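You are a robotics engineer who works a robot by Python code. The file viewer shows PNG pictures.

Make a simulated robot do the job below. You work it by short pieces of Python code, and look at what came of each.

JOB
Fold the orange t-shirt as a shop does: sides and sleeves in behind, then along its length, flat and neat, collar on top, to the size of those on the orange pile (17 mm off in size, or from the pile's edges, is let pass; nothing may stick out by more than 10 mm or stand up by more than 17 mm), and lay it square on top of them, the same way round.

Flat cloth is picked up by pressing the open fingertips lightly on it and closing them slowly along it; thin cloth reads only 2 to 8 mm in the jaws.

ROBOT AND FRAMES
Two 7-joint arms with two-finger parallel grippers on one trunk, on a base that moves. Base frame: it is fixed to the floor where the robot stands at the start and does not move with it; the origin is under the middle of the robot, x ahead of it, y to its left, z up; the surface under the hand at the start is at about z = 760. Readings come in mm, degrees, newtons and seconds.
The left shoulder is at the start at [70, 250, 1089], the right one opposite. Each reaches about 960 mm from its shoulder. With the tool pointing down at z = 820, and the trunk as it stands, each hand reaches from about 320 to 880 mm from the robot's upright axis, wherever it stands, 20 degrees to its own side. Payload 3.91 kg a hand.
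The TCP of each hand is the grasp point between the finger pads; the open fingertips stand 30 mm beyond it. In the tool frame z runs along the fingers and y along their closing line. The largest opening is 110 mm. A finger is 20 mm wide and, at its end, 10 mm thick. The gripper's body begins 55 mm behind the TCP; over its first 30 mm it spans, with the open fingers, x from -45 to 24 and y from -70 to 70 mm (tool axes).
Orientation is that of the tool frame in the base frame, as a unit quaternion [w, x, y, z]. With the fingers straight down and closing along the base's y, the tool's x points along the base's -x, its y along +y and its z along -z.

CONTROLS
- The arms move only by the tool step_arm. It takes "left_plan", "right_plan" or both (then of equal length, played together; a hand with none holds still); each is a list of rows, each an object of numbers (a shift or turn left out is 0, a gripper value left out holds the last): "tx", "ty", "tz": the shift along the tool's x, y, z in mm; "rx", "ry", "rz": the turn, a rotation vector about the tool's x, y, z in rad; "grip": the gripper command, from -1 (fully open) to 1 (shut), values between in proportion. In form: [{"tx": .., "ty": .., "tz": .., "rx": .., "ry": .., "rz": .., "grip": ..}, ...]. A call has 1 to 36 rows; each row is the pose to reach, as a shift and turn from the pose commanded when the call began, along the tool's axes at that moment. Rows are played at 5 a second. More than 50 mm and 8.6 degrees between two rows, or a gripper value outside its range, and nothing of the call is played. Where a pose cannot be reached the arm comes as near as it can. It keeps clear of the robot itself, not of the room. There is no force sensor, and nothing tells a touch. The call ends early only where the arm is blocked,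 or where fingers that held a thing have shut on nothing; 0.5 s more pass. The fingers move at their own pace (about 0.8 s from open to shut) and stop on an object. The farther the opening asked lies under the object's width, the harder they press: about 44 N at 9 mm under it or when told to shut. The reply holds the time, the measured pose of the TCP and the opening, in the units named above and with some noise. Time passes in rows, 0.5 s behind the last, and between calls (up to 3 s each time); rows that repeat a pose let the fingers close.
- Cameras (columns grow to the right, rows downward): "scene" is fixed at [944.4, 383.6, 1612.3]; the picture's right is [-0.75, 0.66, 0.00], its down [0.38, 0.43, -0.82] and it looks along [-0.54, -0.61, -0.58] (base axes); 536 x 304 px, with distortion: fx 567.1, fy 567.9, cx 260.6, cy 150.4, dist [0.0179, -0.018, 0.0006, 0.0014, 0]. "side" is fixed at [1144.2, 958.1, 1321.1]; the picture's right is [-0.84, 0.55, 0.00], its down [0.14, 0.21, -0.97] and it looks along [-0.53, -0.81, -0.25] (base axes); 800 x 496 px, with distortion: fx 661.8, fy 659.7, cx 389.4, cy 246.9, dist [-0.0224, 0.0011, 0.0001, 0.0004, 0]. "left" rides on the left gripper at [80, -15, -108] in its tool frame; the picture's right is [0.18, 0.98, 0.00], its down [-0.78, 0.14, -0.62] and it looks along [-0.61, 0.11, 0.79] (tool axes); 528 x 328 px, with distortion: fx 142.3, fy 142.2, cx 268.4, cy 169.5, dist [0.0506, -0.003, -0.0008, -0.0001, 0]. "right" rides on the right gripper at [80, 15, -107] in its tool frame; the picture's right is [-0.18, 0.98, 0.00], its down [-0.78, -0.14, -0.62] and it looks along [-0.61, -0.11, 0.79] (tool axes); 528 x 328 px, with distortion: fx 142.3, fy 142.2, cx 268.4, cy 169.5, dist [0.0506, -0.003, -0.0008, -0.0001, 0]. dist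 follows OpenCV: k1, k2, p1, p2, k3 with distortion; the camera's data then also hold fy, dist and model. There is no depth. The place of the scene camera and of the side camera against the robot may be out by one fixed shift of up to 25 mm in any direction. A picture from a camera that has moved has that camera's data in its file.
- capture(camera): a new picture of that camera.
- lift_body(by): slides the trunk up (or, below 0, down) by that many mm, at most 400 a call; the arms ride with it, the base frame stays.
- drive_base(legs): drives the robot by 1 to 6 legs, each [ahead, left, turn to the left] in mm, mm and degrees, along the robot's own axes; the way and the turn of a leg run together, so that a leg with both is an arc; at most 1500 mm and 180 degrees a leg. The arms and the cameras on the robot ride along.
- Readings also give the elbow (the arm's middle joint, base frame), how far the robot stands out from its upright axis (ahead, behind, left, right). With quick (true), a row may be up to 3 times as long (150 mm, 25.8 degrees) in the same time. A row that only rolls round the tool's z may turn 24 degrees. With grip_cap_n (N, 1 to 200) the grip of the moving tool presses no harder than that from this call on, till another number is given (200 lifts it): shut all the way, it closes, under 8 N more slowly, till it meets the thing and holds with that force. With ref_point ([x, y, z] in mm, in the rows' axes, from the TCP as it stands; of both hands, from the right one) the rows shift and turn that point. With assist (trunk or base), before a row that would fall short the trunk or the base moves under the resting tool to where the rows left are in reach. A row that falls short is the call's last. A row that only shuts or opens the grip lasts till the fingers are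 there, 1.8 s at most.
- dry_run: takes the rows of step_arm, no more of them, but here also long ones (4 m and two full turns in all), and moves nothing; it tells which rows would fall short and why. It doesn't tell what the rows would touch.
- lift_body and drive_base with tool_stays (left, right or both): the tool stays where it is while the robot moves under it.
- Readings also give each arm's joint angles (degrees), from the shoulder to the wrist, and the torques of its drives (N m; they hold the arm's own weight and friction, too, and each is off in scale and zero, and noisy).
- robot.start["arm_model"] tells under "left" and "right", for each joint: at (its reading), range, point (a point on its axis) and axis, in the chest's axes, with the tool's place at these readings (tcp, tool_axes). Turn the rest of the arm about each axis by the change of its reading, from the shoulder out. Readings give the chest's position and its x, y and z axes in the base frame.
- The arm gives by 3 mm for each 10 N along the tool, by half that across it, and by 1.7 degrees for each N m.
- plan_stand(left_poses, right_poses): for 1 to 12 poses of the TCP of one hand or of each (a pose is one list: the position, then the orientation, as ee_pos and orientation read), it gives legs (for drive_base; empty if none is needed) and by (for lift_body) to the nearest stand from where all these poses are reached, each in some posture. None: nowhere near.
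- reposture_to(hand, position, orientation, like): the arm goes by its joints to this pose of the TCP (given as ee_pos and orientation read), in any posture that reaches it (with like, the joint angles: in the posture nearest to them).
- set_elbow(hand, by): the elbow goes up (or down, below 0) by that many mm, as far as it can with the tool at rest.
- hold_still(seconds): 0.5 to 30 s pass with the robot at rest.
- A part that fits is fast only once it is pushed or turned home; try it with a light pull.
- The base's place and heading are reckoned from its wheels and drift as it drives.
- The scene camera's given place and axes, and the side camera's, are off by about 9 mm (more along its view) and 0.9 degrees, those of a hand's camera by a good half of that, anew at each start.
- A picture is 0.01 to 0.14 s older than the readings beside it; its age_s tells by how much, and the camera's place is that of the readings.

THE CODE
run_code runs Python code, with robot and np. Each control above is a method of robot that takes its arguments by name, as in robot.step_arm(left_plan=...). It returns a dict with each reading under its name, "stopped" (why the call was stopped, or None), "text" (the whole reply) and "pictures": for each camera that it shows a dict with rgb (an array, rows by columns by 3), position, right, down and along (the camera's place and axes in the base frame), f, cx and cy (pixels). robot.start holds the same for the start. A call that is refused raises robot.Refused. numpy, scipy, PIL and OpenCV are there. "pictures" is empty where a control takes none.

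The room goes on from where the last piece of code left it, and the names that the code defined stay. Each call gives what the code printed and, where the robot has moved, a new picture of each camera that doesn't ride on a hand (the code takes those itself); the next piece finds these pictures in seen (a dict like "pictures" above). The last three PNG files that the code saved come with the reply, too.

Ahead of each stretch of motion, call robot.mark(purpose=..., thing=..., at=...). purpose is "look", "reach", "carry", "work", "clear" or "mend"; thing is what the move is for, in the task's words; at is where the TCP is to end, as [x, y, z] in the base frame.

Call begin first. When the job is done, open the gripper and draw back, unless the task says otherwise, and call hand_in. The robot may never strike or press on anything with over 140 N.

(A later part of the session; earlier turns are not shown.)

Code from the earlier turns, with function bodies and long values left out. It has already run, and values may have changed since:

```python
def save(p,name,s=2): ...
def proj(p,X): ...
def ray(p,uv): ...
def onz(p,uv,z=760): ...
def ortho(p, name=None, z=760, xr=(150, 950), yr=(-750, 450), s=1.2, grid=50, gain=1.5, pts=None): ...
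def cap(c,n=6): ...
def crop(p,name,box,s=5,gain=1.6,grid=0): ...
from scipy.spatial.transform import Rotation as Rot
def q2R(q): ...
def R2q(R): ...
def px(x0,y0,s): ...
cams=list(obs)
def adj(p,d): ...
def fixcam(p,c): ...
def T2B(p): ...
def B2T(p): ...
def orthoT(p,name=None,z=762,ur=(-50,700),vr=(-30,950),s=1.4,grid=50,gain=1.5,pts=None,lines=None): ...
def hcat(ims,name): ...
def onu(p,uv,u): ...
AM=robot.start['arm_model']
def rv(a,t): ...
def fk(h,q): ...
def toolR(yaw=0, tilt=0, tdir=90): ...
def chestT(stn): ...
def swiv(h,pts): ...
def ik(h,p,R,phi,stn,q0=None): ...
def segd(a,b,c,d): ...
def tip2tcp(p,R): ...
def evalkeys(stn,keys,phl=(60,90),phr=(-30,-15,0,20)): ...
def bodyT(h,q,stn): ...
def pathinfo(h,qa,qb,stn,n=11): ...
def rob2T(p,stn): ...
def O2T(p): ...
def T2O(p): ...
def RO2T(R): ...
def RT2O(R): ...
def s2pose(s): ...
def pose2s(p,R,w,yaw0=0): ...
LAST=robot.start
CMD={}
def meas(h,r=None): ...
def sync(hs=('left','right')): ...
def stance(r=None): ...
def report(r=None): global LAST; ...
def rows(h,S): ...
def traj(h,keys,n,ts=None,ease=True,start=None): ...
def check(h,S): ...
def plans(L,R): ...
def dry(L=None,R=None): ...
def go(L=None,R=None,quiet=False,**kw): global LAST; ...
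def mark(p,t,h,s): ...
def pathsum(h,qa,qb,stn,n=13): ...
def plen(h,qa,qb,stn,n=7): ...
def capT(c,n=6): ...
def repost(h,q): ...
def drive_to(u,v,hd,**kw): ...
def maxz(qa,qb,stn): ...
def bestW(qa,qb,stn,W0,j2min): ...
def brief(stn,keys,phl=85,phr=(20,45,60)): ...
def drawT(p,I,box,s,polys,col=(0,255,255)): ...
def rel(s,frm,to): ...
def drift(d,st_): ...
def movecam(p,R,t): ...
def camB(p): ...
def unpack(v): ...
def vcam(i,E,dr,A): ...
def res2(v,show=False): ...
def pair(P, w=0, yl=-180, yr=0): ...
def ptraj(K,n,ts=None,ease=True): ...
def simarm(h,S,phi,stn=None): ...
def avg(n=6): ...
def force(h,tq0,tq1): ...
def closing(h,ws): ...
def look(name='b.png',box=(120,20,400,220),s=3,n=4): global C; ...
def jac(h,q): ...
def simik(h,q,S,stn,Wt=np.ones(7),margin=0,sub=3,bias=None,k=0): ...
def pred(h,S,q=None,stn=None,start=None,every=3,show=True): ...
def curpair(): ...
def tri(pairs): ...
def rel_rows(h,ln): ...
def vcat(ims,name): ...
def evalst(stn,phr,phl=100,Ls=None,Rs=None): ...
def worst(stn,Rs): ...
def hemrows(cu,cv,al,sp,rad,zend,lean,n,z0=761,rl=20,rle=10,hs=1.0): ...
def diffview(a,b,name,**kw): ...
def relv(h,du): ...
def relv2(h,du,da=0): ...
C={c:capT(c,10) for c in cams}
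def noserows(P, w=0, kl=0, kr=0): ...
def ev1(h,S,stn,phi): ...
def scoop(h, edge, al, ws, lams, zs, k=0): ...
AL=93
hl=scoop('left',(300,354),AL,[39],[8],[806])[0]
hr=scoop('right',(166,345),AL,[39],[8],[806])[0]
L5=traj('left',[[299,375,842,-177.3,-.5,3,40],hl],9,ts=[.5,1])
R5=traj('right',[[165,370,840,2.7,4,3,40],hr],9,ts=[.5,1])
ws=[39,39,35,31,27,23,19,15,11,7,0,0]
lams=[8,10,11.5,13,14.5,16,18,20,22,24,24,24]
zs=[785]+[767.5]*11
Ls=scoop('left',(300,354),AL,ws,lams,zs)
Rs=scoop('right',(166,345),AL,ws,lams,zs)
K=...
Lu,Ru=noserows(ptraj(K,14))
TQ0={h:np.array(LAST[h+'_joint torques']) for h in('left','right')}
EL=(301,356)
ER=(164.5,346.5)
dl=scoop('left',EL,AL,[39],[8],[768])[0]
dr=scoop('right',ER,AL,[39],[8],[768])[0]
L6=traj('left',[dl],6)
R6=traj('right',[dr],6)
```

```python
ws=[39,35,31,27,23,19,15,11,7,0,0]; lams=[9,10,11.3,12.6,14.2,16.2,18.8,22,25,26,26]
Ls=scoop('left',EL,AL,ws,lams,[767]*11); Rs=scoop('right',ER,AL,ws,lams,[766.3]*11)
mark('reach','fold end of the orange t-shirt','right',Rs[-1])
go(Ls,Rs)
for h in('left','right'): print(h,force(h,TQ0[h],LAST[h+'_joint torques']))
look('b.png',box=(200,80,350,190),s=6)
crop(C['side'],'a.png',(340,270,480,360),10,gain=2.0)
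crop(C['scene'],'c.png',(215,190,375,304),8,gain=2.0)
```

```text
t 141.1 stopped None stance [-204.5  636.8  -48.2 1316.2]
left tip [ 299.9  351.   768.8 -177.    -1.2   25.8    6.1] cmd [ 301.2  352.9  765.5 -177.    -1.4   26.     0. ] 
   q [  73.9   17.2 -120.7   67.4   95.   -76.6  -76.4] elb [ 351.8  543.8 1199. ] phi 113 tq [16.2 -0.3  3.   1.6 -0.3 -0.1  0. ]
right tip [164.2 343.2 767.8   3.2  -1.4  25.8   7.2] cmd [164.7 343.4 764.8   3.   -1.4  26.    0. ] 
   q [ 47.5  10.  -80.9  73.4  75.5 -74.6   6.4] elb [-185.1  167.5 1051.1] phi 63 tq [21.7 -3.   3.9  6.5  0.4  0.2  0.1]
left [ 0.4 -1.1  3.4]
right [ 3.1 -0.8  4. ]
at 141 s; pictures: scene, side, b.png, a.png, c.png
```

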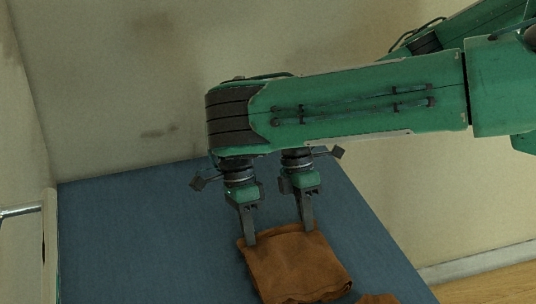

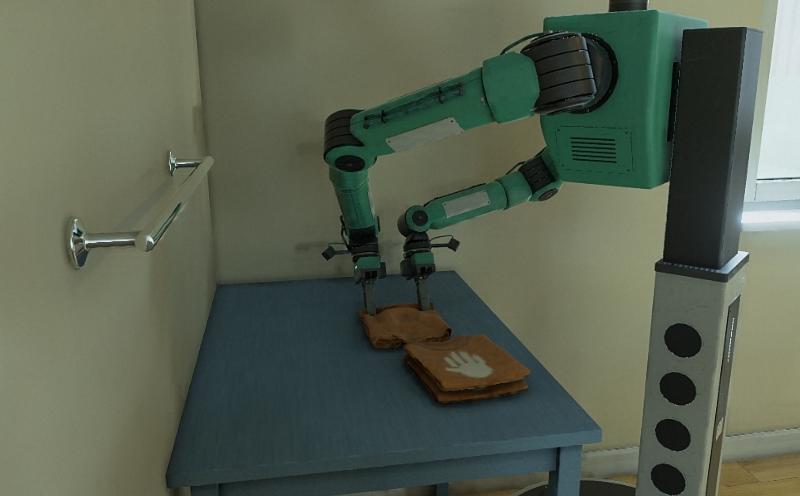

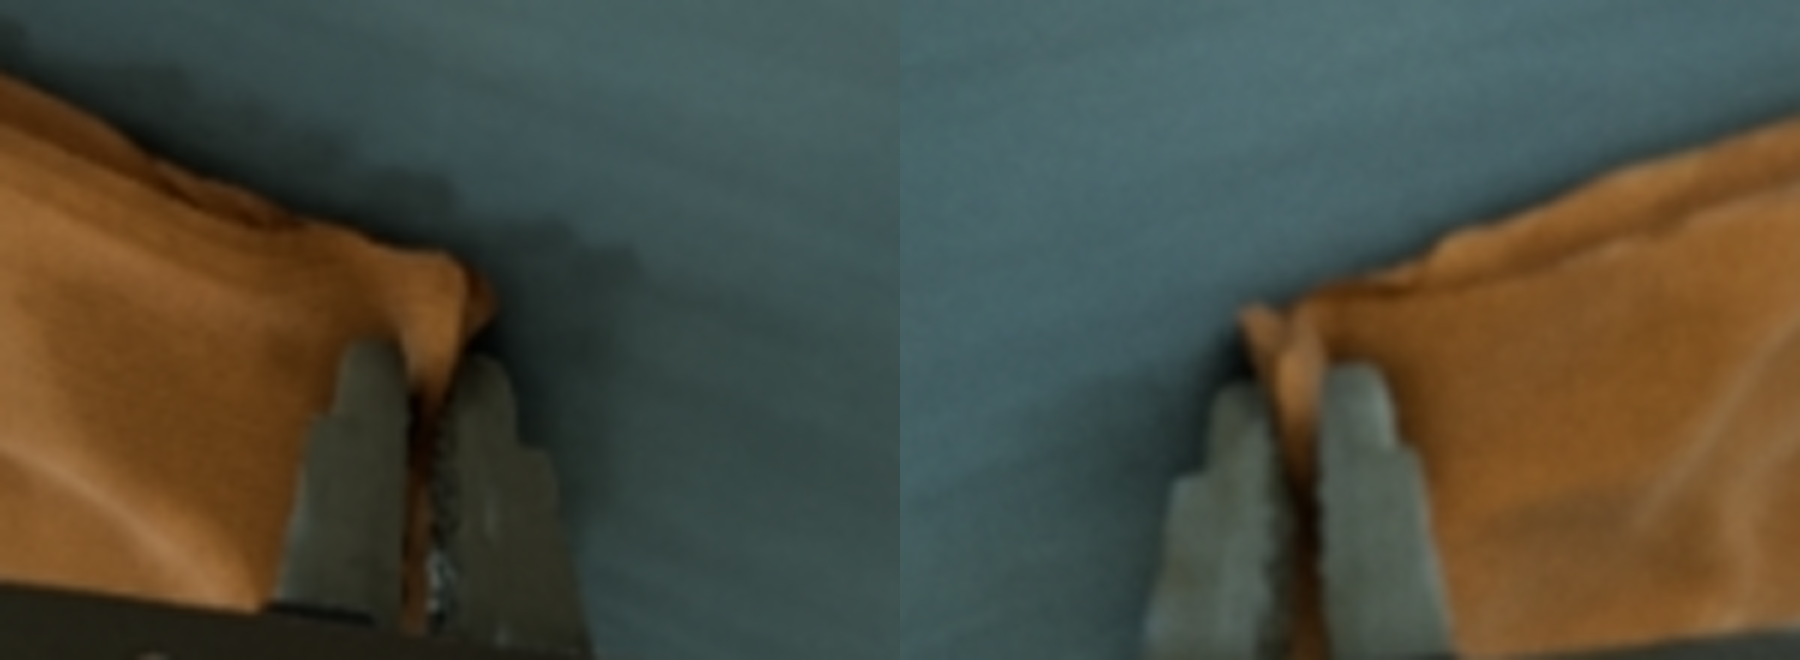

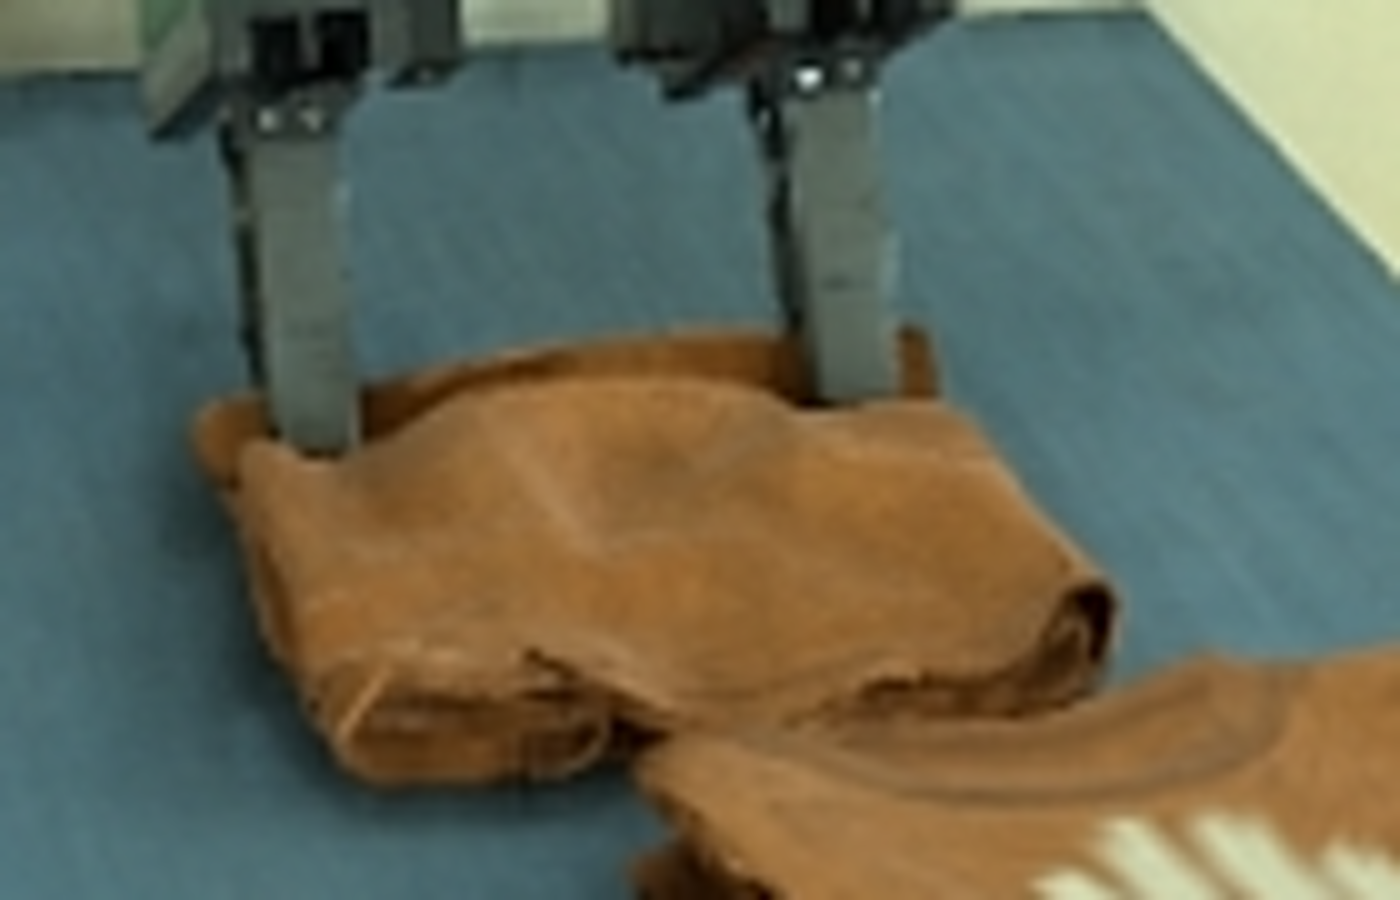

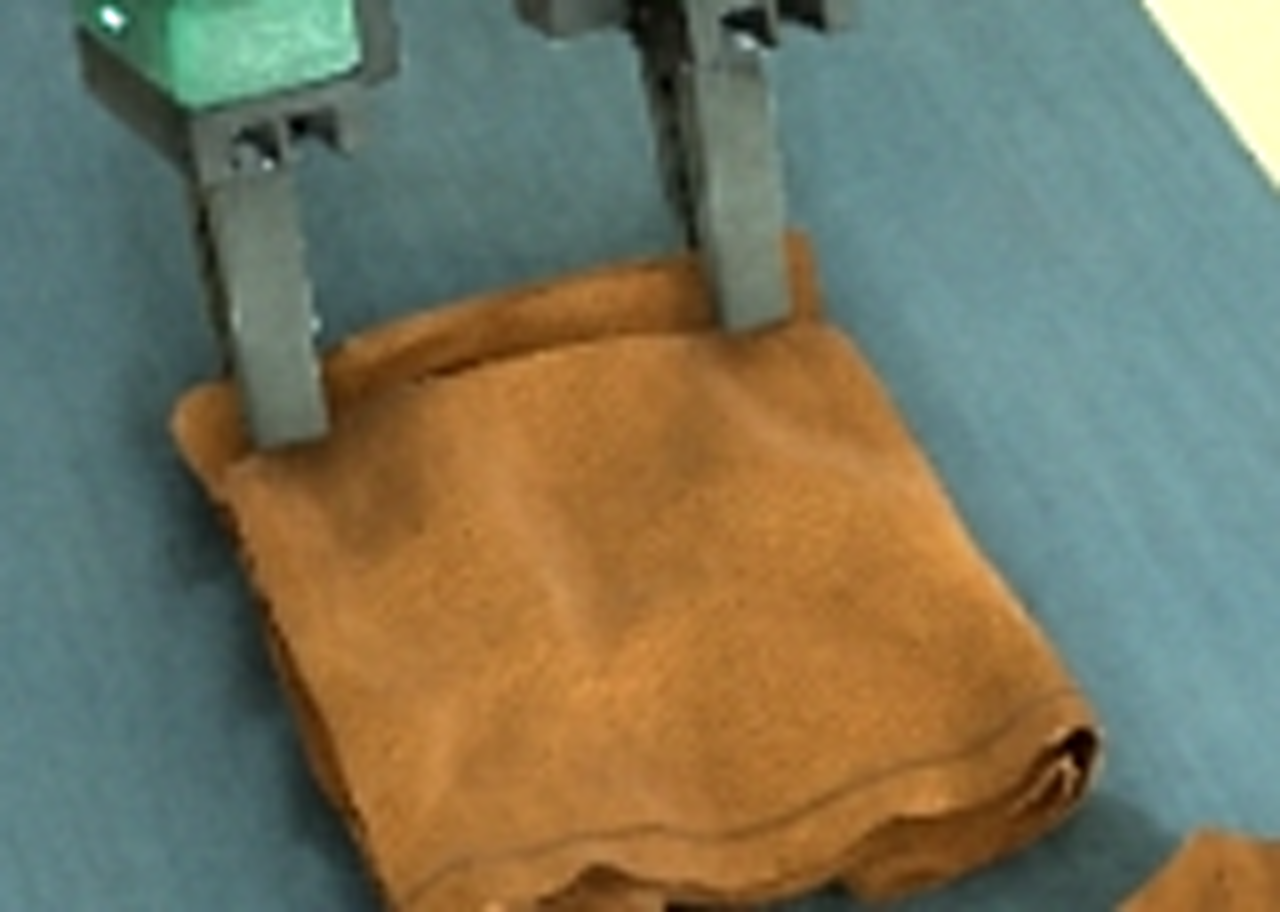

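```python
sd=px(340,270,10); sc=px(215,190,8); hc=px(200,80,6)
print('near ridge',tri([(C['side'],sd(922,328)),(C['scene'],sc(803,232))]))
for U,V in((1247,315),(1297,345),(1300,305)): print(U,V,tri([(C['side'],sd(922,328)),(C['right'],hc(U-900,V))]))
for U,V in((450,255),(490,295)): print(U,V,tri([(C['side'],sd(205,405)),(C['left'],hc(U,V))]))
print('tip check R',tri([(C['side'],sd(895,400)),(C['scene'],sc(790,320))]))
print('tip check L',tri([(C['side'],sd(277,448)),(C['scene'],sc(258,448))]))
```

```text
near ridge (array([146.3, 340.5, 785.8]), [array([ 0.2, -0.1]), array([-0.2,  0.1])])
1247 315 (array([140.7, 329.8, 780.3]), [array([1.4, 0.4]), array([-0.1,  4.1])])
1297 345 (array([144.3, 336.3, 783.4]), [array([0.6, 0.2]), array([-0. ,  1.8])])
1300 305 (array([141.6, 337.3, 782.8]), [array([1.8, 0.5]), array([-0.2,  5.1])])
450 255 (array([325.4, 347.8, 780.2]), [array([-1.5,  0.6]), array([-1.5,  4.2])])
490 295 (array([323. , 340.5, 778. ]), [array([-0.8,  0.4]), array([-0.9,  2.3])])
tip check R (array([157.8, 361.4, 775.6]), [array([ 0.1, -0.1]), array([-0.2,  0. ])])
tip check L (array([306.6, 362.3, 775. ]), [array([ 0.1, -0. ]), array([-0.1,  0. ])])
at 141 s; pictures: none, as the robot has not moved
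```

```python
def nrows(P,w=0,kl=0,kr=0,dy=-1):
    L,R=noserows(P,w,kl,kr); L[:,3]+=dy; R[:,3]+=dy; return L,R
c0=(CMD['left'][:3]+CMD['right'][:3])/2; dd=CMD['left'][:2]-CMD['right'][:2]; SP=np.hypot(*dd); al0=90+np.degrees(np.arctan2(dd[1],dd[0])); print(c0,SP,al0)
K=np.array([[*c0,al0,26,SP],[232.5,350,800,al0,33,SP],[231,368,860,al0,32,SP],[226,410,918,al0+.5,21,SP],[214,460,958,al0+2.5,9,SP],[196,495,988,100.5,0,SP]],float)
Lu,Ru=nrows(ptraj(K,20,ts=[.14,.36,.58,.8,1]))
qR=pred('right',Ru,every=4); qL=pred('left',Lu,every=6); dry(Lu,Ru)
AX=np.array([np.cos(np.radians(99.5)),np.sin(np.radians(99.5))]); FX=np.array([AX[1],-AX[0]]); NC=np.array([147,783.])
def lay(le):
    ks=[[-292,988,0],[-200,985,-5],[-120,950,-18],[-60,890,-33],[-30,840,.85*le],[-20,815,le],[20,822,le+8],[50,860,le+20]]
    return nrows(ptraj(np.array([[*(NC+AX*s),z,100.5,l,SP] for s,z,l in ks]),21,ease=False))
def evs(S2,le):
    s0=np.array(stance()); o={}
    LL,RR=lay(le)
    for h,q,s,S in(('left',qL,Lu[-1],LL),('right',qR,Ru[-1],RR)):
        Q=[]
        for t in np.linspace(0,1,9)[1:]:
            q=simik(h,q,np.array([s,s]),tuple(s0+(np.array(S2)-s0)*t),sub=2)[-1]; Q.append(q)
        Q=np.r_[Q,simik(h,q,np.r_[[s],S],S2,sub=2)]; lim=np.array(AM[h]['range'])
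        o[h]=(Q,np.minimum(Q-lim[:,0],lim[:,1]-Q).min(0),[bodyT(h,q,S2) for q in Q[8:]])
    BL,BR=o['left'][2],o['right'][2]
    cl=min(min(segd(a[2][3],a[2][5],b[2][5],b[0]),segd(a[2][5],a[0],b[2][3],b[2][5]),segd(a[2][3],a[2][5],b[2][3],b[2][5])) for a,b in zip(BL,BR))
    return f"{S2} le {le} L {o['left'][1].round()} R {o['right'][1].round()} j2R {o['right'][0][:,1].min():.0f} cl {cl:.0f} elbL {np.max([b[2][3] for b in BL],0).round()}"
for S2 in [(-330,820,-35,1315),(-330,820,-25,1315),(-330,820,-15,1315),(-340,900,-35,1315),(-340,900,-25,1315),(-400,850,-20,1315),(-320,760,-10,1315)]:
    for le in(-40,-55): print(evs(S2,le))
```

```text
[232.9 348.1 765.1] 136.83018672792932 93.98119865642163
r 0 [165. 343. 772.   3.  -2.  28.] [ 48.  10. -80.  73.  78. -76.   5.] phi 63 elb [-183.  164. 1053.] gv 174
r 4 [164. 348. 816.   3.  -2.  33.] [ 49.  11. -77.  76.  83. -79.   6.] phi 61 elb [-187.  153. 1060.] gv 162
r 8 [162. 375. 881.   3.  -2.  30.] [ 52.  12. -77.  87.  82. -83.  18.] phi 61 elb [-180.  139. 1080.] gv 200
r 12 [153. 428. 939.   4.  -1.  15.] [ 59.   7. -82. 100.  72. -89.  37.] phi 64 elb [-133.  144. 1114.] gv 305
r 16 [138. 469. 974.   7.  -1.   4.] [ 63.  -0. -86. 106.  68. -97.  48.] phi 67 elb [ -88.  165. 1141.] gv 384
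r 19 [129. 483. 988.  10.  -0.   0.] [  65.   -3.  -87.  108.   68. -101.   50.] phi 68 elb [ -71.  175. 1153.] gv 408
right min elbow v 137 min hand v 160 limit margins [105.  20.  60.  36.  81.  14. 122.] end phi 68
l 0 [ 301.  353.  772. -177.   -2.   28.] [  74.   16. -120.   66.   97.  -79.  -78.] phi 113 elb [ 349.  539. 1201.] gv 184
l 6 [ 300.  367.  847. -177.   -2.   32.] [  81.   20. -120.   74.  100.  -87.  -75.] phi 113 elb [ 369.  550. 1247.] gv 183
l 12 [ 289.  441.  939. -176.   -1.   15.] [  93.   41. -119.  109.   91.  -77.  -62.] phi 109 elb [ 425.  687. 1324.] gv 317
l 18 [ 266.  503.  984. -171.   -0.    1.] [  98.   58. -119.  130.   80.  -71.  -51.] phi 105 elb [ 426.  806. 1340.] gv 422
l 19 [ 263.  507.  988. -170.   -0.    0.] [  99.   60. -119.  132.   79.  -71.  -50.] phi 105 elb [ 424.  815. 1340.] gv 429
left min elbow v 530 min hand v 169 limit margins [71. 38. 26. 12. 64. 28. 93.] end phi 105
[(np.float64(23.7), np.float64(4.0)), (np.float64(23.4), np.float64(4.0))] every row is in reach
(-330, 820, -35, 1315) le -40 L [66. 19. -7.  0. 55. 44. -3.] R [ 84. -39.  -4.  21.  97.   3.  95.] j2R -62 cl 129 elbL [ 223. 1384. 1347.]
(-330, 820, -35, 1315) le -55 L [ 55.   6.  -7.   0.  39.  44. -26.] R [-1745. -1853. -2193. -3137. -2465. -2149. -2772.] j2R -1876 cl 119 elbL [ 223. 1384. 1336.]
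(-330, 820, -25, 1315) le -40 L [ 58.  24.  -7.   5.  51.  44. -10.] R [-3464.  -874. -1574. -1189.  -354.  -415.  -860.] j2R -897 cl 121 elbL [ 152. 1417. 1337.]
(-330, 820, -25, 1315) le -55 L [ 48.  14.  -8.   5.  38.  44. -27.] R [-4015.  -550.  -700. -1116. -2046.  -103.  -205.] j2R -573 cl 127 elbL [ 152. 1417. 1337.]
(-330, 820, -15, 1315) le -40 L [ 52.  35. -12.   8.  41.  44. -20.] R [-11504.  -2404.  -4532.  -1095.  -4278.  -4044.  -5641.] j2R -2427 cl 122 elbL [  67. 1443. 1339.]
(-330, 820, -15, 1315) le -55 L [ 40.  27. -18.   8.  30.  44. -34.] R [-5505. -1737. -9340. -4540. -3260. -2635. -1487.] j2R -1760 cl 130 elbL [  67. 1444. 1339.]
(-340, 900, -35, 1315) le -40 L [66. 19. -7.  0. 55. 44. -3.] R [ 84. -39.  -4.  21.  97.   3.  95.] j2R -62 cl 129 elbL [ 213. 1464. 1347.]
(-340, 900, -35, 1315) le -55 L [ 55.   6.  -7.   0.  39.  44. -26.] R [-2190.  -898.  -950. -3395. -5463.  -970. -4693.] j2R -921 cl 117 elbL [ 213. 1464. 1336.]
(-340, 900, -25, 1315) le -40 L [ 58.  24.  -7.   5.  51.  44. -10.] R [-9245. -1278. -1778. -3445. -8302.  -806. -1153.] j2R -834 cl 129 elbL [ 142. 1497. 1337.]
(-340, 900, -25, 1315) le -55 L [ 48.  14.  -8.   5.  38.  44. -27.] R [-10863.  -2409.  -4325.  -5729.  -5798.  -5876.  -3553.] j2R -442 cl 127 elbL [ 142. 1497. 1337.]
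(-400, 850, -20, 1315) le -40 L [ 55.  28.  -9.   7.  47.  44. -15.] R [ -2799.  -4858.  -7266.  -2827.  -8940.  -8419. -10411.] j2R -4407 cl 124 elbL [  41. 1461. 1338.]
(-400, 850, -20, 1315) le -55 L [ 44.  20. -12.   7.  35.  44. -30.] R [-1426. -2455. -1150. -5131. -1850.  -402. -2888.] j2R -127 cl 130 elbL [  41. 1461. 1338.]
(-320, 760, -10, 1315) le -40 L [ 50.  40. -20.  10.  29.  44. -30.] R [ -9069.  -3380.  -6153.  -2701.  -4694.  -5612. -11212.] j2R -1389 cl 130 elbL [  30. 1394. 1340.]
(-320, 760, -10, 1315) le -55 L [ 34.  36. -29.  10.  21.  44. -41.] R [-3299. -1783. -8553. -3313. -7016. -4934. -3462.] j2R -618 cl 130 elbL [  30. 1394. 1340.]
at 141 s; pictures: scene, side
```

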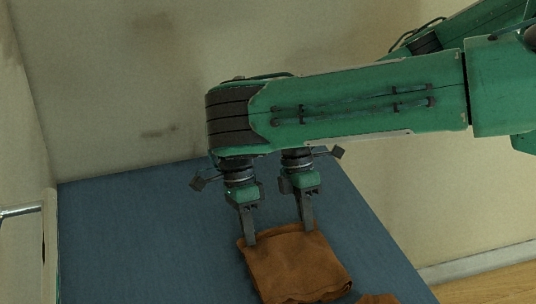

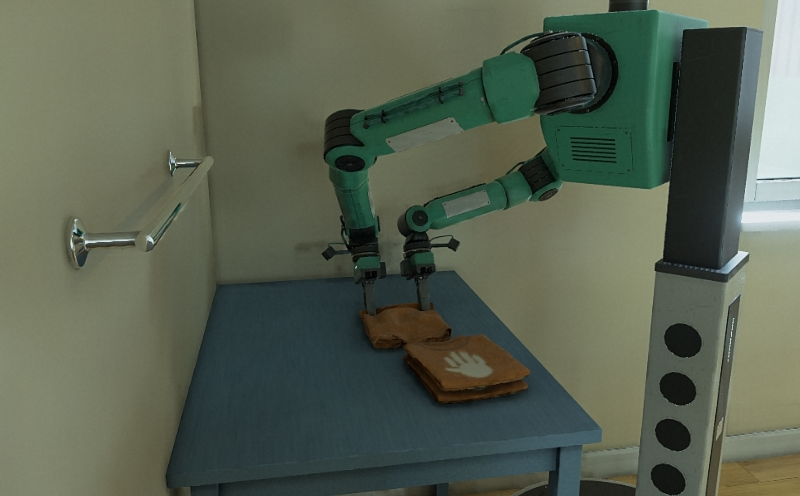

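```python
def simabs(h,q,S,stns,it=3):
    q=np.array(q,float); Q=[]
    for s,stn in zip(S,stns):
        p,R=s2pose(s); c,Rc=chestT(stn); pc=Rc.T@(p-c); Rr=Rc.T@R
        for k in range(it):
            a,B,pts,axs=fk(h,q); g=1/(it-k) if k<it-1 else 1
            e=np.r_[(pc-a)/1000,Rot.from_matrix(Rr@B.T).as_rotvec()]*g
            J=np.array([np.r_[np.cross(axs[i],a-pts[i])/1000,axs[i]] for i in range(7)]).T
            q=q+np.degrees(J.T@np.linalg.solve(J@J.T+1e-5*np.eye(6),e))
        Q.append(q.copy())
    return np.array(Q)
def evs(S2,le,kr=0,kl=0,show=False):
    s0=np.array(stance()); o={}
    LL,RR=lay(le,kl,kr)
    for h,q,s,S in(('left',qL,Lu[-1],LL),('right',qR,Ru[-1],RR)):
        st=[tuple(s0+(np.array(S2)-s0)*t) for t in np.linspace(0,1,9)[1:]]+[S2]*len(S)
        Q=simabs(h,q,np.r_[[s]*8,S],st); lim=np.array(AM[h]['range'])
        o[h]=(Q,np.minimum(Q-lim[:,0],lim[:,1]-Q).min(0),[bodyT(h,q,S2) for q in Q[8:]])
        if show:
            for q,b in list(zip(Q[8:],o[h][2]))[::3]: print(h[0],q.round(),b[2][3].round(),round(swiv(h,fk(h,q)[2])))
    BL,BR=o['left'][2],o['right'][2]
    cl=min(min(segd(a[2][3],a[2][5],b[2][5],b[0]),segd(a[2][5],a[0],b[2][3],b[2][5]),segd(a[2][3],a[2][5],b[2][3],b[2][5])) for a,b in zip(BL,BR))
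    return f"{S2} le {le} L {o['left'][1].round()} R {o['right'][1].round()} j2R {o['right'][0][:,1].min():.0f} cl {cl:.0f} elbL {np.max([b[2][3] for b in BL],0).round()}"
def lay(le,kl=0,kr=0):
    ks=[[-292,988,0],[-200,985,-5],[-120,950,-18],[-60,890,-33],[-30,840,.85*le],[-20,815,le],[20,822,le+8],[50,860,le+20]]
    return nrows(ptraj(np.array([[*(NC+AX*s),z,100.5,l,SP] for s,z,l in ks]),21,ease=False),kl=kl,kr=kr)
for S2 in [(-330,820,-35,1315),(-330,820,-25,1315),(-330,820,-15,1315),(-340,900,-35,1315),(-340,900,-25,1315),(-400,850,-20,1315),(-320,760,-10,1315)]:
    for le in(-40,-55): print(evs(S2,le))
```

```text
(-330, 820, -35, 1315) le -40 L [73. 43. 23. 18. 68. 43. 93.] R [100.  -3.  31.  38.  93.   6. 110.] j2R -26 cl 137 elbL [ 272. 1221. 1329.]
(-330, 820, -35, 1315) le -55 L [73. 43. 24. 18. 68. 43. 93.] R [100. -11.  22.  38.  93.   2. 109.] j2R -34 cl 137 elbL [ 272. 1255. 1329.]
(-330, 820, -25, 1315) le -40 L [73. 28. 26. 19. 67. 41. 86.] R [102.   6.  36.  37.  92.   2. 104.] j2R -17 cl 137 elbL [ 240. 1229. 1320.]
(-330, 820, -25, 1315) le -55 L [73. 28. 22. 19. 67. 41. 86.] R [102.  -2.  28.  37.  92.  -3. 103.] j2R -25 cl 137 elbL [ 240. 1263. 1320.]
(-330, 820, -15, 1315) le -40 L [73. 12. 29. 20. 67. 38. 77.] R [104.  16.  40.  29.  91.  -0.  98.] j2R -7 cl 137 elbL [ 203. 1236. 1308.]
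(-330, 820, -15, 1315) le -55 L [73. 12. 25. 20. 67. 38. 77.] R [104.   8.  33.  29.  91.  -6.  97.] j2R -15 cl 137 elbL [ 203. 1267. 1308.]
(-340, 900, -35, 1315) le -40 L [73. 30. 26. 20. 66. 40. 86.] R [ 99.   7.  35.  38.  91.   8. 114.] j2R -16 cl 137 elbL [ 262. 1229. 1319.]
(-340, 900, -35, 1315) le -55 L [73. 30. 29. 20. 66. 40. 86.] R [ 99.  -0.  27.  38.  91.   2. 112.] j2R -23 cl 137 elbL [ 262. 1277. 1319.]
(-340, 900, -25, 1315) le -40 L [73. 13. 28. 21. 65. 37. 76.] R [101.  17.  39.  37.  90.   4. 108.] j2R -6 cl 137 elbL [ 230. 1239. 1308.]
(-340, 900, -25, 1315) le -55 L [73. 13. 30. 21. 65. 37. 76.] R [101.  10.  31.  37.  90.  -3. 106.] j2R -13 cl 137 elbL [ 230. 1285. 1308.]
(-400, 850, -20, 1315) le -40 L [73.  8. 30. 21. 64. 36. 63.] R [101.  11.  40.  38.  91.   6. 110.] j2R -12 cl 133 elbL [ 152. 1229. 1301.]
(-400, 850, -20, 1315) le -55 L [73.  8. 30. 21. 53. 36. 25.] R [101.   4.  32.  38.  91.   2. 109.] j2R -19 cl 133 elbL [ 152. 1262. 1301.]
(-320, 760, -10, 1315) le -40 L [73. 15. 29. 20. 68. 39. 77.] R [104.  12.  40.  25.  92.  -2.  92.] j2R -11 cl 137 elbL [ 193. 1228. 1311.]
(-320, 760, -10, 1315) le -55 L [73. 15. 13. 20. 68. 39. 69.] R [104.   4.  33.  25.  92.  -7.  92.] j2R -19 cl 137 elbL [ 193. 1245. 1311.]
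at 141 s; pictures: none, as the robot has not moved
```

```python
print(evs((-360,900,-28,1315),-48,show=True))
for S2 in [(-340,880,-27,1315),(-380,920,-28,1315),(-360,950,-32,1315),(-400,950,-30,1315)]:
    for le in(-40,-50): print(evs(S2,le))
print(B2T(np.array([0,0,0.])), {k:v for k,v in LAST.items() if 'stand' in k or 'out' in k or 'body' in k or 'lift' in k})
```

```text
l [  88.    1. -106.   53.   98.  -75.  -91.] [ 168.  892. 1295.] 104
l [  90.   19. -108.   81.   91.  -64.  -81.] [ 213. 1010. 1309.] 104
l [  85.   36. -111.   99.   74.  -45.  -72.] [ 217. 1125. 1281.] 104
l [  74.   46. -111.  103.   53.  -28.  -66.] [ 195. 1200. 1228.] 104
l [  62.   50. -105.  101.   39.  -18.  -62.] [ 169. 1233. 1183.] 102
l [  57.   52. -102.  100.   34.  -13.  -61.] [ 155. 1252. 1169.] 101
l [  68.   54. -113.  106.   45.  -22.  -66.] [ 169. 1259. 1218.] 108
r [ 70.  29. -78.  92.  72. -93.  24.] [-198.  331. 1198.] 77
r [ 70.  21. -83.  99.  65. -97.  38.] [-157.  368. 1187.] 76
r [  68.    8.  -94.   97.   53. -105.   52.] [-106.  441. 1166.] 78
r [  63.   -4. -104.   87.   45. -109.   58.] [ -81.  521. 1134.] 80
r [  59.  -11. -110.   78.   40. -110.   60.] [ -78.  572. 1112.] 81
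r [  57.  -14. -112.   73.   39. -111.   61.] [ -79.  599. 1103.] 81
r [  57.  -14. -107.   77.   42. -108.   61.] [ -79.  596. 1103.] 76
(-360, 900, -28, 1315) le -48 L [73. 17. 29. 21. 65. 38. 75.] R [100.   9.  34.  38.  91.   4. 111.] j2R -14 cl 137 elbL [ 220. 1259. 1309.]
(-340, 880, -27, 1315) le -40 L [73. 20. 27. 20. 66. 39. 81.] R [101.  12.  37.  37.  91.   4. 108.] j2R -11 cl 137 elbL [ 237. 1235. 1313.]
(-340, 880, -27, 1315) le -50 L [73. 20. 28. 20. 66. 39. 81.] R [101.   7.  32.  37.  91.   1. 107.] j2R -16 cl 137 elbL [ 237. 1265. 1313.]
(-380, 920, -28, 1315) le -40 L [73. 10. 30. 21. 63. 35. 66.] R [ 99.  14.  39.  38.  91.   9. 115.] j2R -9 cl 135 elbL [ 199. 1236. 1304.]
(-380, 920, -28, 1315) le -50 L [73. 10. 30. 21. 63. 35. 66.] R [ 99.   9.  34.  38.  91.   5. 114.] j2R -14 cl 135 elbL [ 199. 1264. 1304.]
(-360, 950, -32, 1315) le -40 L [73. 13. 29. 21. 64. 36. 71.] R [ 98.  15.  38.  38.  90.   9. 116.] j2R -8 cl 137 elbL [ 232. 1237. 1307.]
(-360, 950, -32, 1315) le -50 L [73. 13. 30. 21. 64. 36. 71.] R [ 98.  10.  33.  38.  90.   5. 115.] j2R -13 cl 137 elbL [ 232. 1271. 1307.]
(-400, 950, -30, 1315) le -40 L [ 73. -22.  30. -91.   9.  31. -34.] R [ 97.  14.  39.  39.  90.  12. 120.] j2R -9 cl 32 elbL [ -17.  790. 1248.]
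(-400, 950, -30, 1315) le -50 L [ 73. -22.  30. -93.  -1.  31. -41.] R [ 97.   9.  34.  39.  90.   8. 118.] j2R -14 cl 32 elbL [ -17.  792. 1248.]
[-188.3  471.3    0. ] {"left joints allow a turn about the tool's z of": [90.0, -150.0], "right joints allow a turn about the tool's z of": [150.0, -170.0], 'stands out': [690.0, 290.0, 440.0, 380.0]}
at 141 s; pictures: none, as the robot has not moved
```

```python
mark('carry','orange t-shirt','right',Ru[-1])
go(Lu,Ru)
look('b.png',box=(120,20,420,230),s=3)
crop(C['side'],'a.png',(320,200,560,410),5,gain=2.0)
```

```text
t 145.9 stopped None stance [-204.4  636.7  -48.2 1315.5]
left tip [ 262.1  507.5  988.6 -170.4   -0.     0.1    5.8] cmd [ 263.3  507.5  988.  -170.5   -0.     0.     0. ] 
   q [  98.7   59.4 -120.1  132.1   77.6  -70.5  -48.3] elb [ 426.2  812.8 1339. ] phi 105 tq [11.8 -1.8  5.1  2.4 -0.5 -0.2 -0.1]
right tip [128.4 482.2 989.3   9.7  -0.2  -0.2   6.7] cmd [128.7 482.5 988.    9.5  -0.    0.    0. ] 
   q [ 67.1  -2.9 -89.1 108.3  68.6 -99.   51.1] elb [ -70.4  172.9 1161. ] phi 71 tq [21.6 -5.4  6.6  5.   0.6 -0.1  0. ]
at 147 s; pictures: scene, side, b.png, a.png
```

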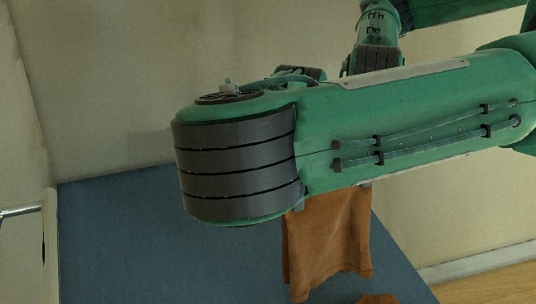

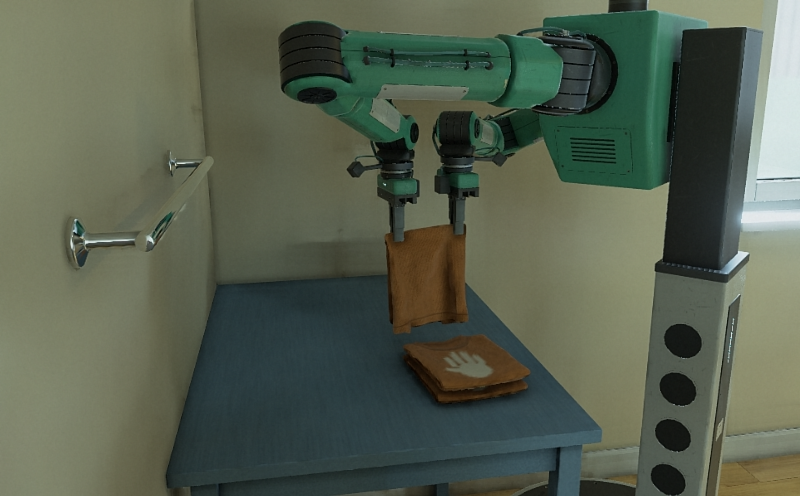

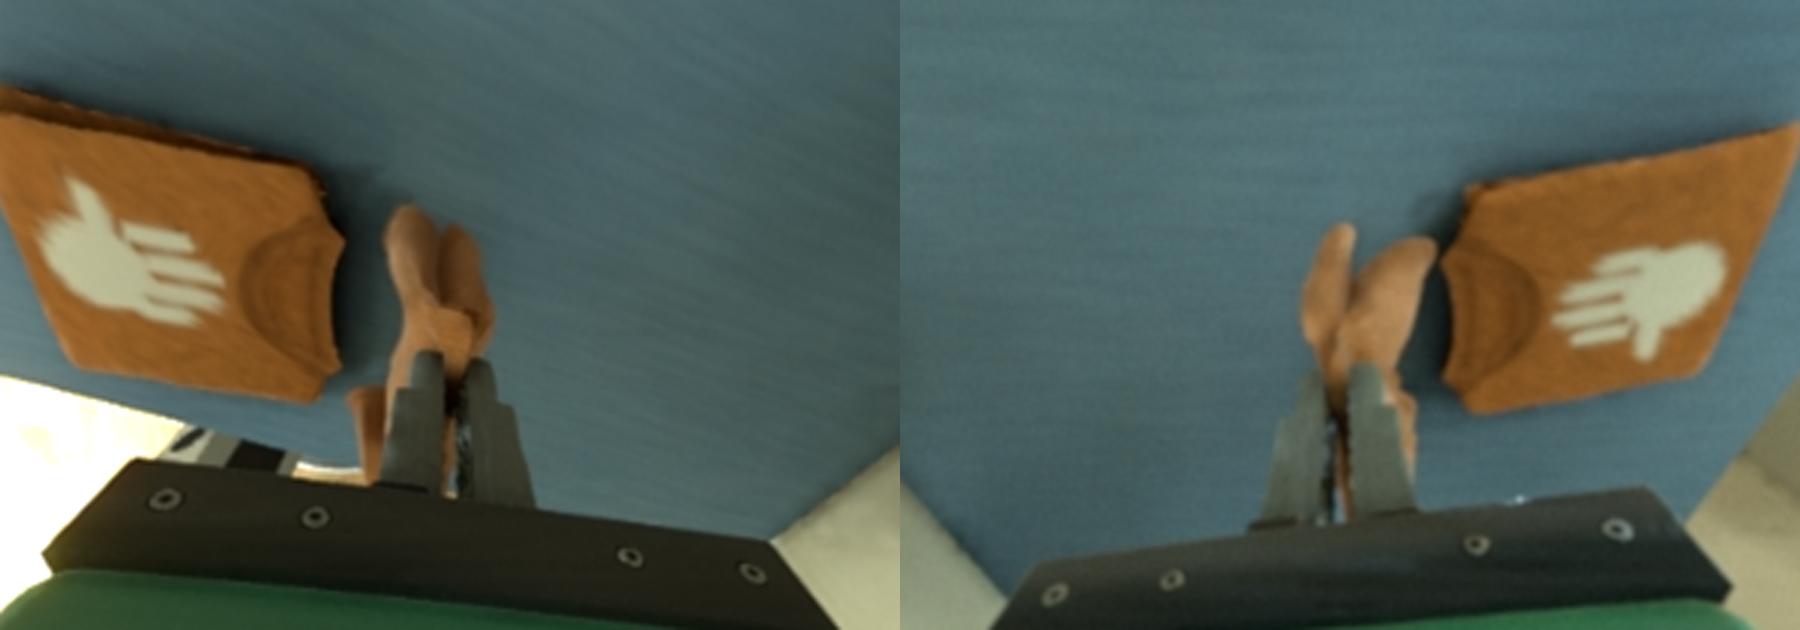

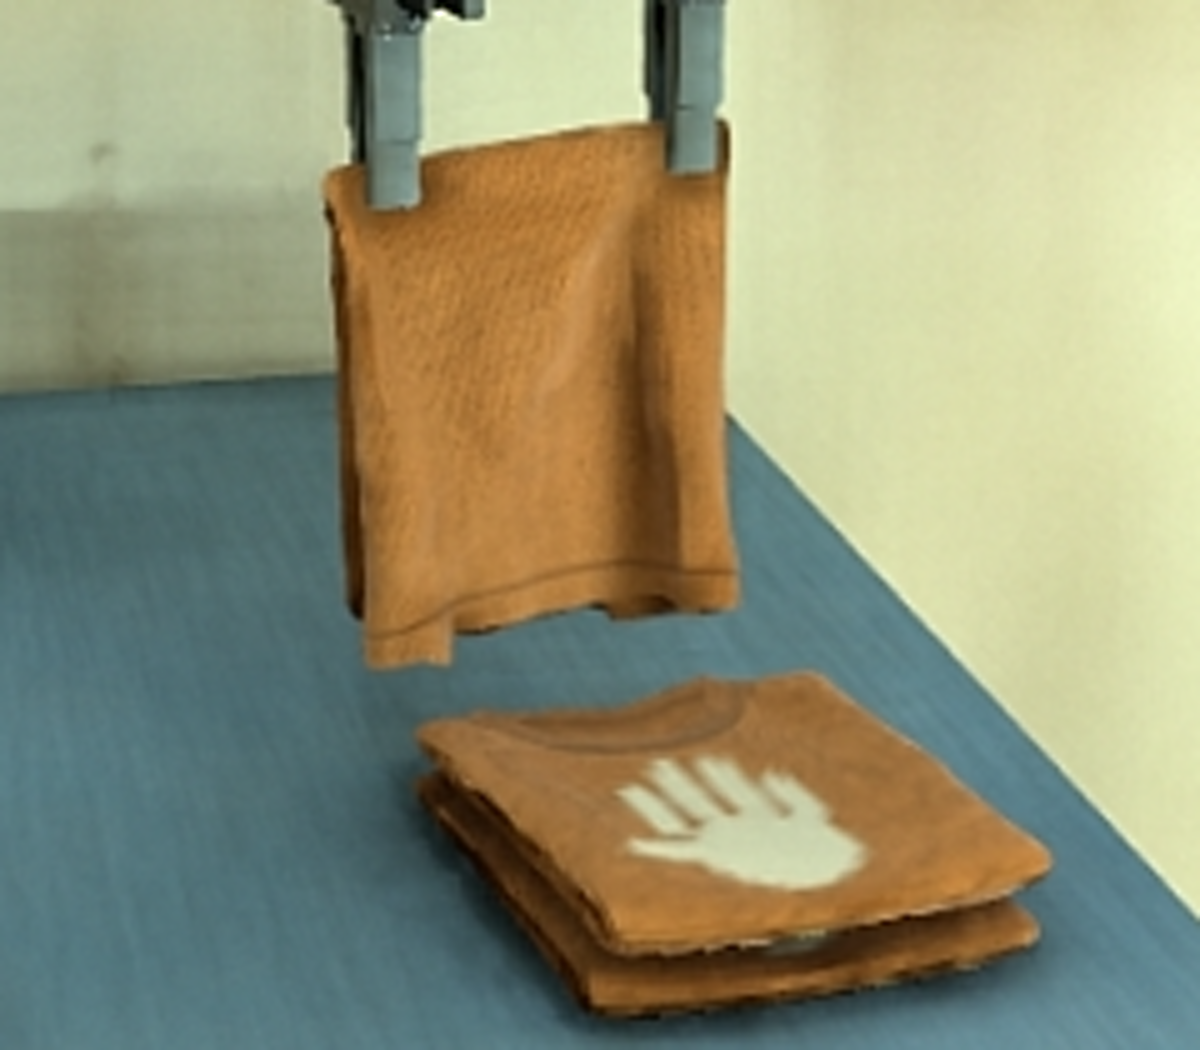

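```python
C={c:capT(c,10) for c in cams}; CH0=dict(C)
hcat([orthoT(C[c],None,z=797,ur=(30,310),vr=(530,830),s=3,grid=20,gain=1.8) for c in('left','right')],'c.png')
crop(C['scene'],'b.png',(255,165,415,304),7,gain=2.2)
crop(C['side'],'a.png',(370,215,490,350),9,gain=2.4)
```

```text
at 147 s; pictures: c.png, b.png, a.png
```

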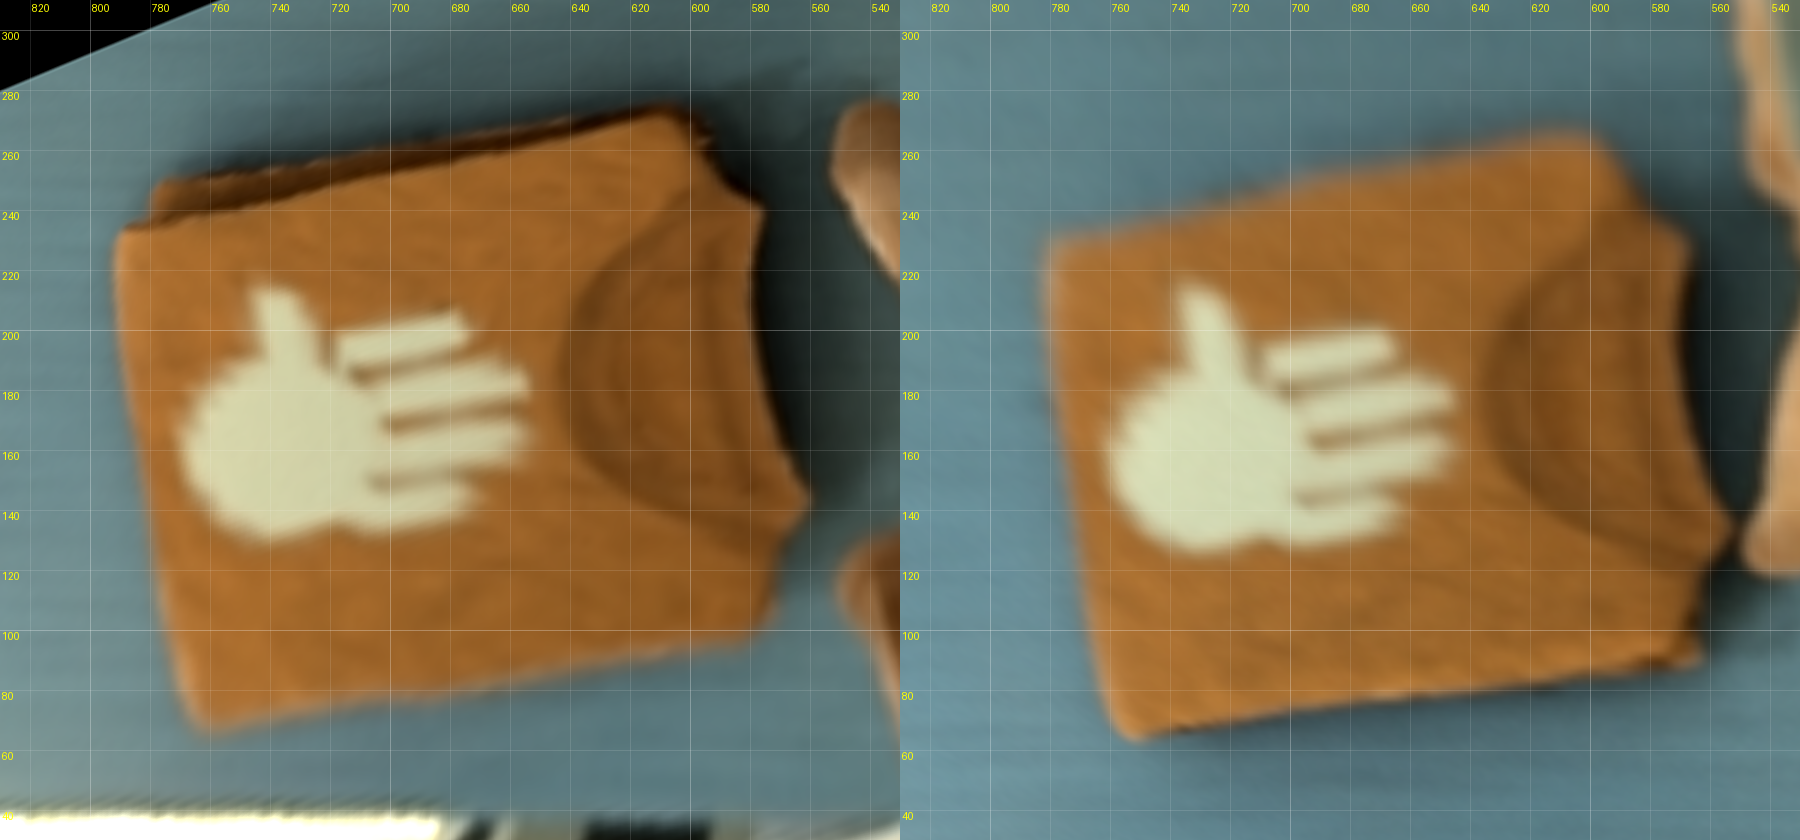

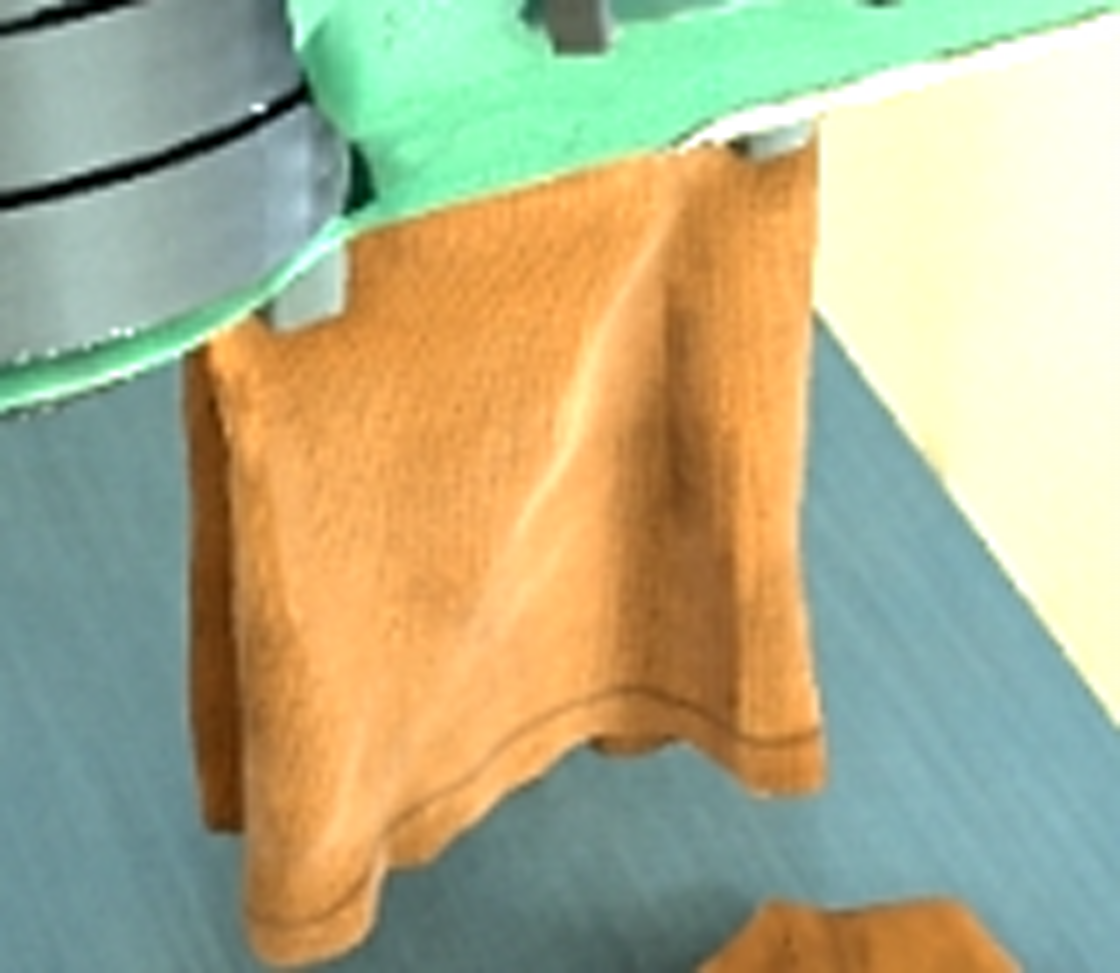

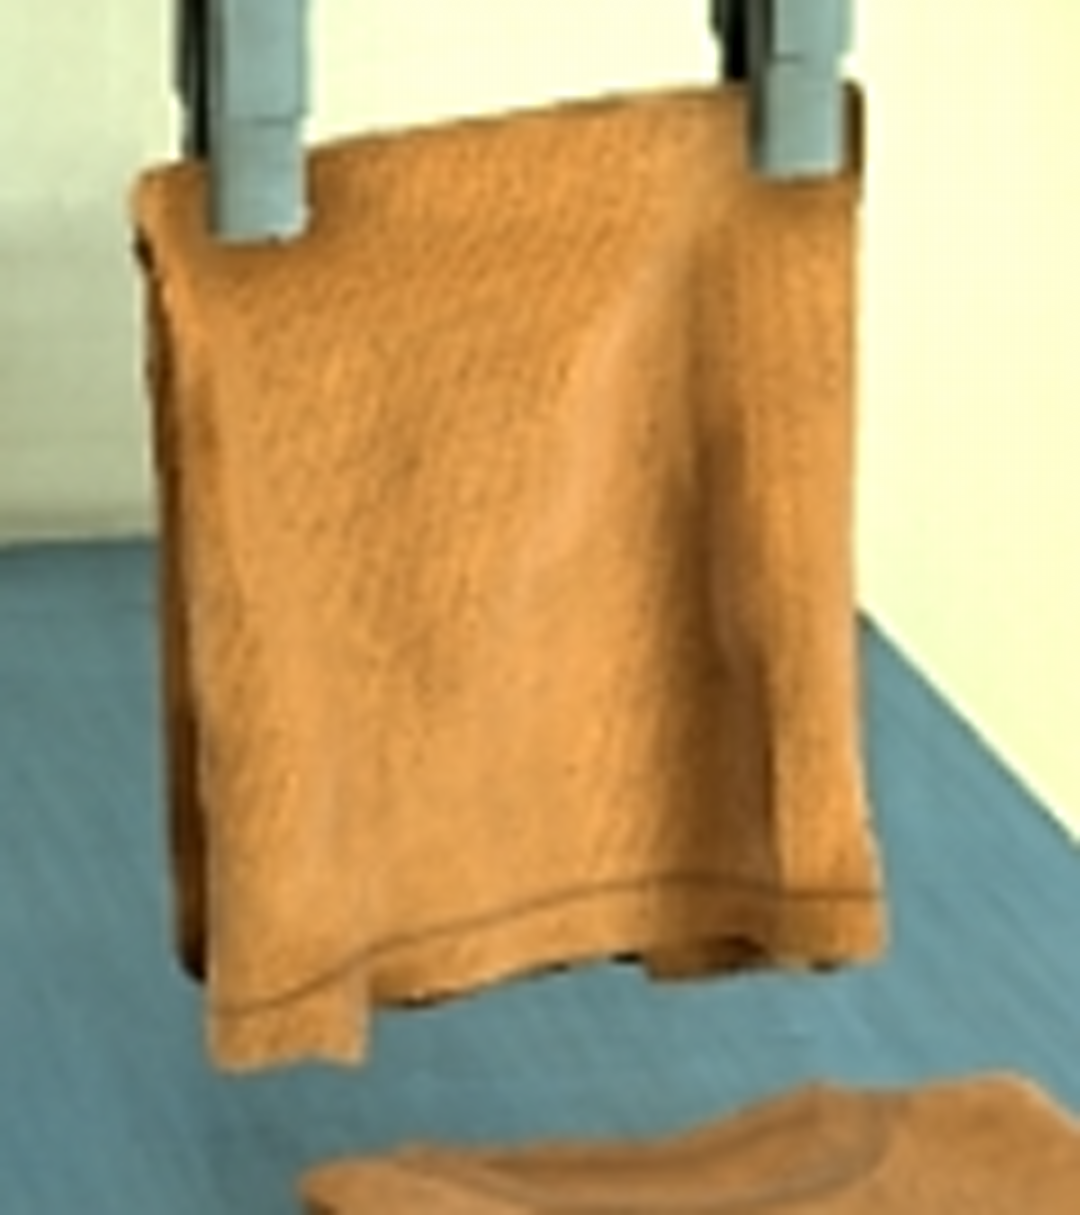

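```python
sd=px(370,215,9); sc=px(255,165,7); hc=px(120,20,3)
for n,a,b in(('far hem',(215,1062),(250,945)),('far hem in',(365,1055),(372,925)),('near hem',(884,952),(825,783)),('far shoulder',(182,968),(203,826)),('flap',(648,975),(590,745)),('hem mid',(640,957),(620,735)),('Ltip out',(218,238),(274,330)),('Rtip out',(838,174),(808,145))):
    print(n,tri([(C['side'],sd(*a)),(C['scene'],sc(*b))]))
print('far hem',tri([(C['side'],sd(215,1062)),(C['left'],hc(403,207))]))
print('near hem',tri([(C['side'],sd(884,952)),(C['right'],hc(1428-900,238))]))
print('far sh',tri([(C['side'],sd(182,968)),(C['left'],hc(453,226))]))
P=np.array([[0,0,0.]])
hcat([crop(C['left'],None,(225,75,305,165),10,gain=2.0),crop(C['right'],None,(235,80,315,170),10,gain=2.0)],'b.png')
```

```text
far hem (array([275.3, 539.5, 796.9]), [array([-0.1,  0. ]), array([ 0.1, -0.1])])
far hem in (array([241.6, 543.1, 797. ]), [array([-0.6,  0.2]), array([ 0.7, -0.3])])
near hem (array([118.1, 550.8, 816.3]), [array([-0.,  0.]), array([ 0., -0.])])
far shoulder (array([277.3, 507.3, 808.2]), [array([-0.,  0.]), array([ 0., -0.])])
flap (array([162.6, 502.5, 795.6]), [array([-0.,  0.]), array([-0., -0.])])
hem mid (array([162.3, 510.1, 804.8]), [array([ 1.9, -0.7]), array([-2.2,  0.9])])
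Ltip out (array([267.5, 519.4, 989.8]), [array([ 0.4, -0.1]), array([-0.5,  0.2])])
Rtip out (array([116.5, 497.5, 991.4]), [array([ 0.1, -0.1]), array([-0.2,  0. ])])
far hem (array([275.1, 543.4, 798.7]), [array([ 0.3, -0.1]), array([ 0.1, -0.3])])
near hem (array([115.1, 539.4, 811.8]), [array([-0.2, -0. ]), array([ 0.1, -0.2])])
far sh (array([277.3, 508.9, 808.9]), [array([ 0.1, -0. ]), array([ 0. , -0.1])])
at 147 s; pictures: b.png
```

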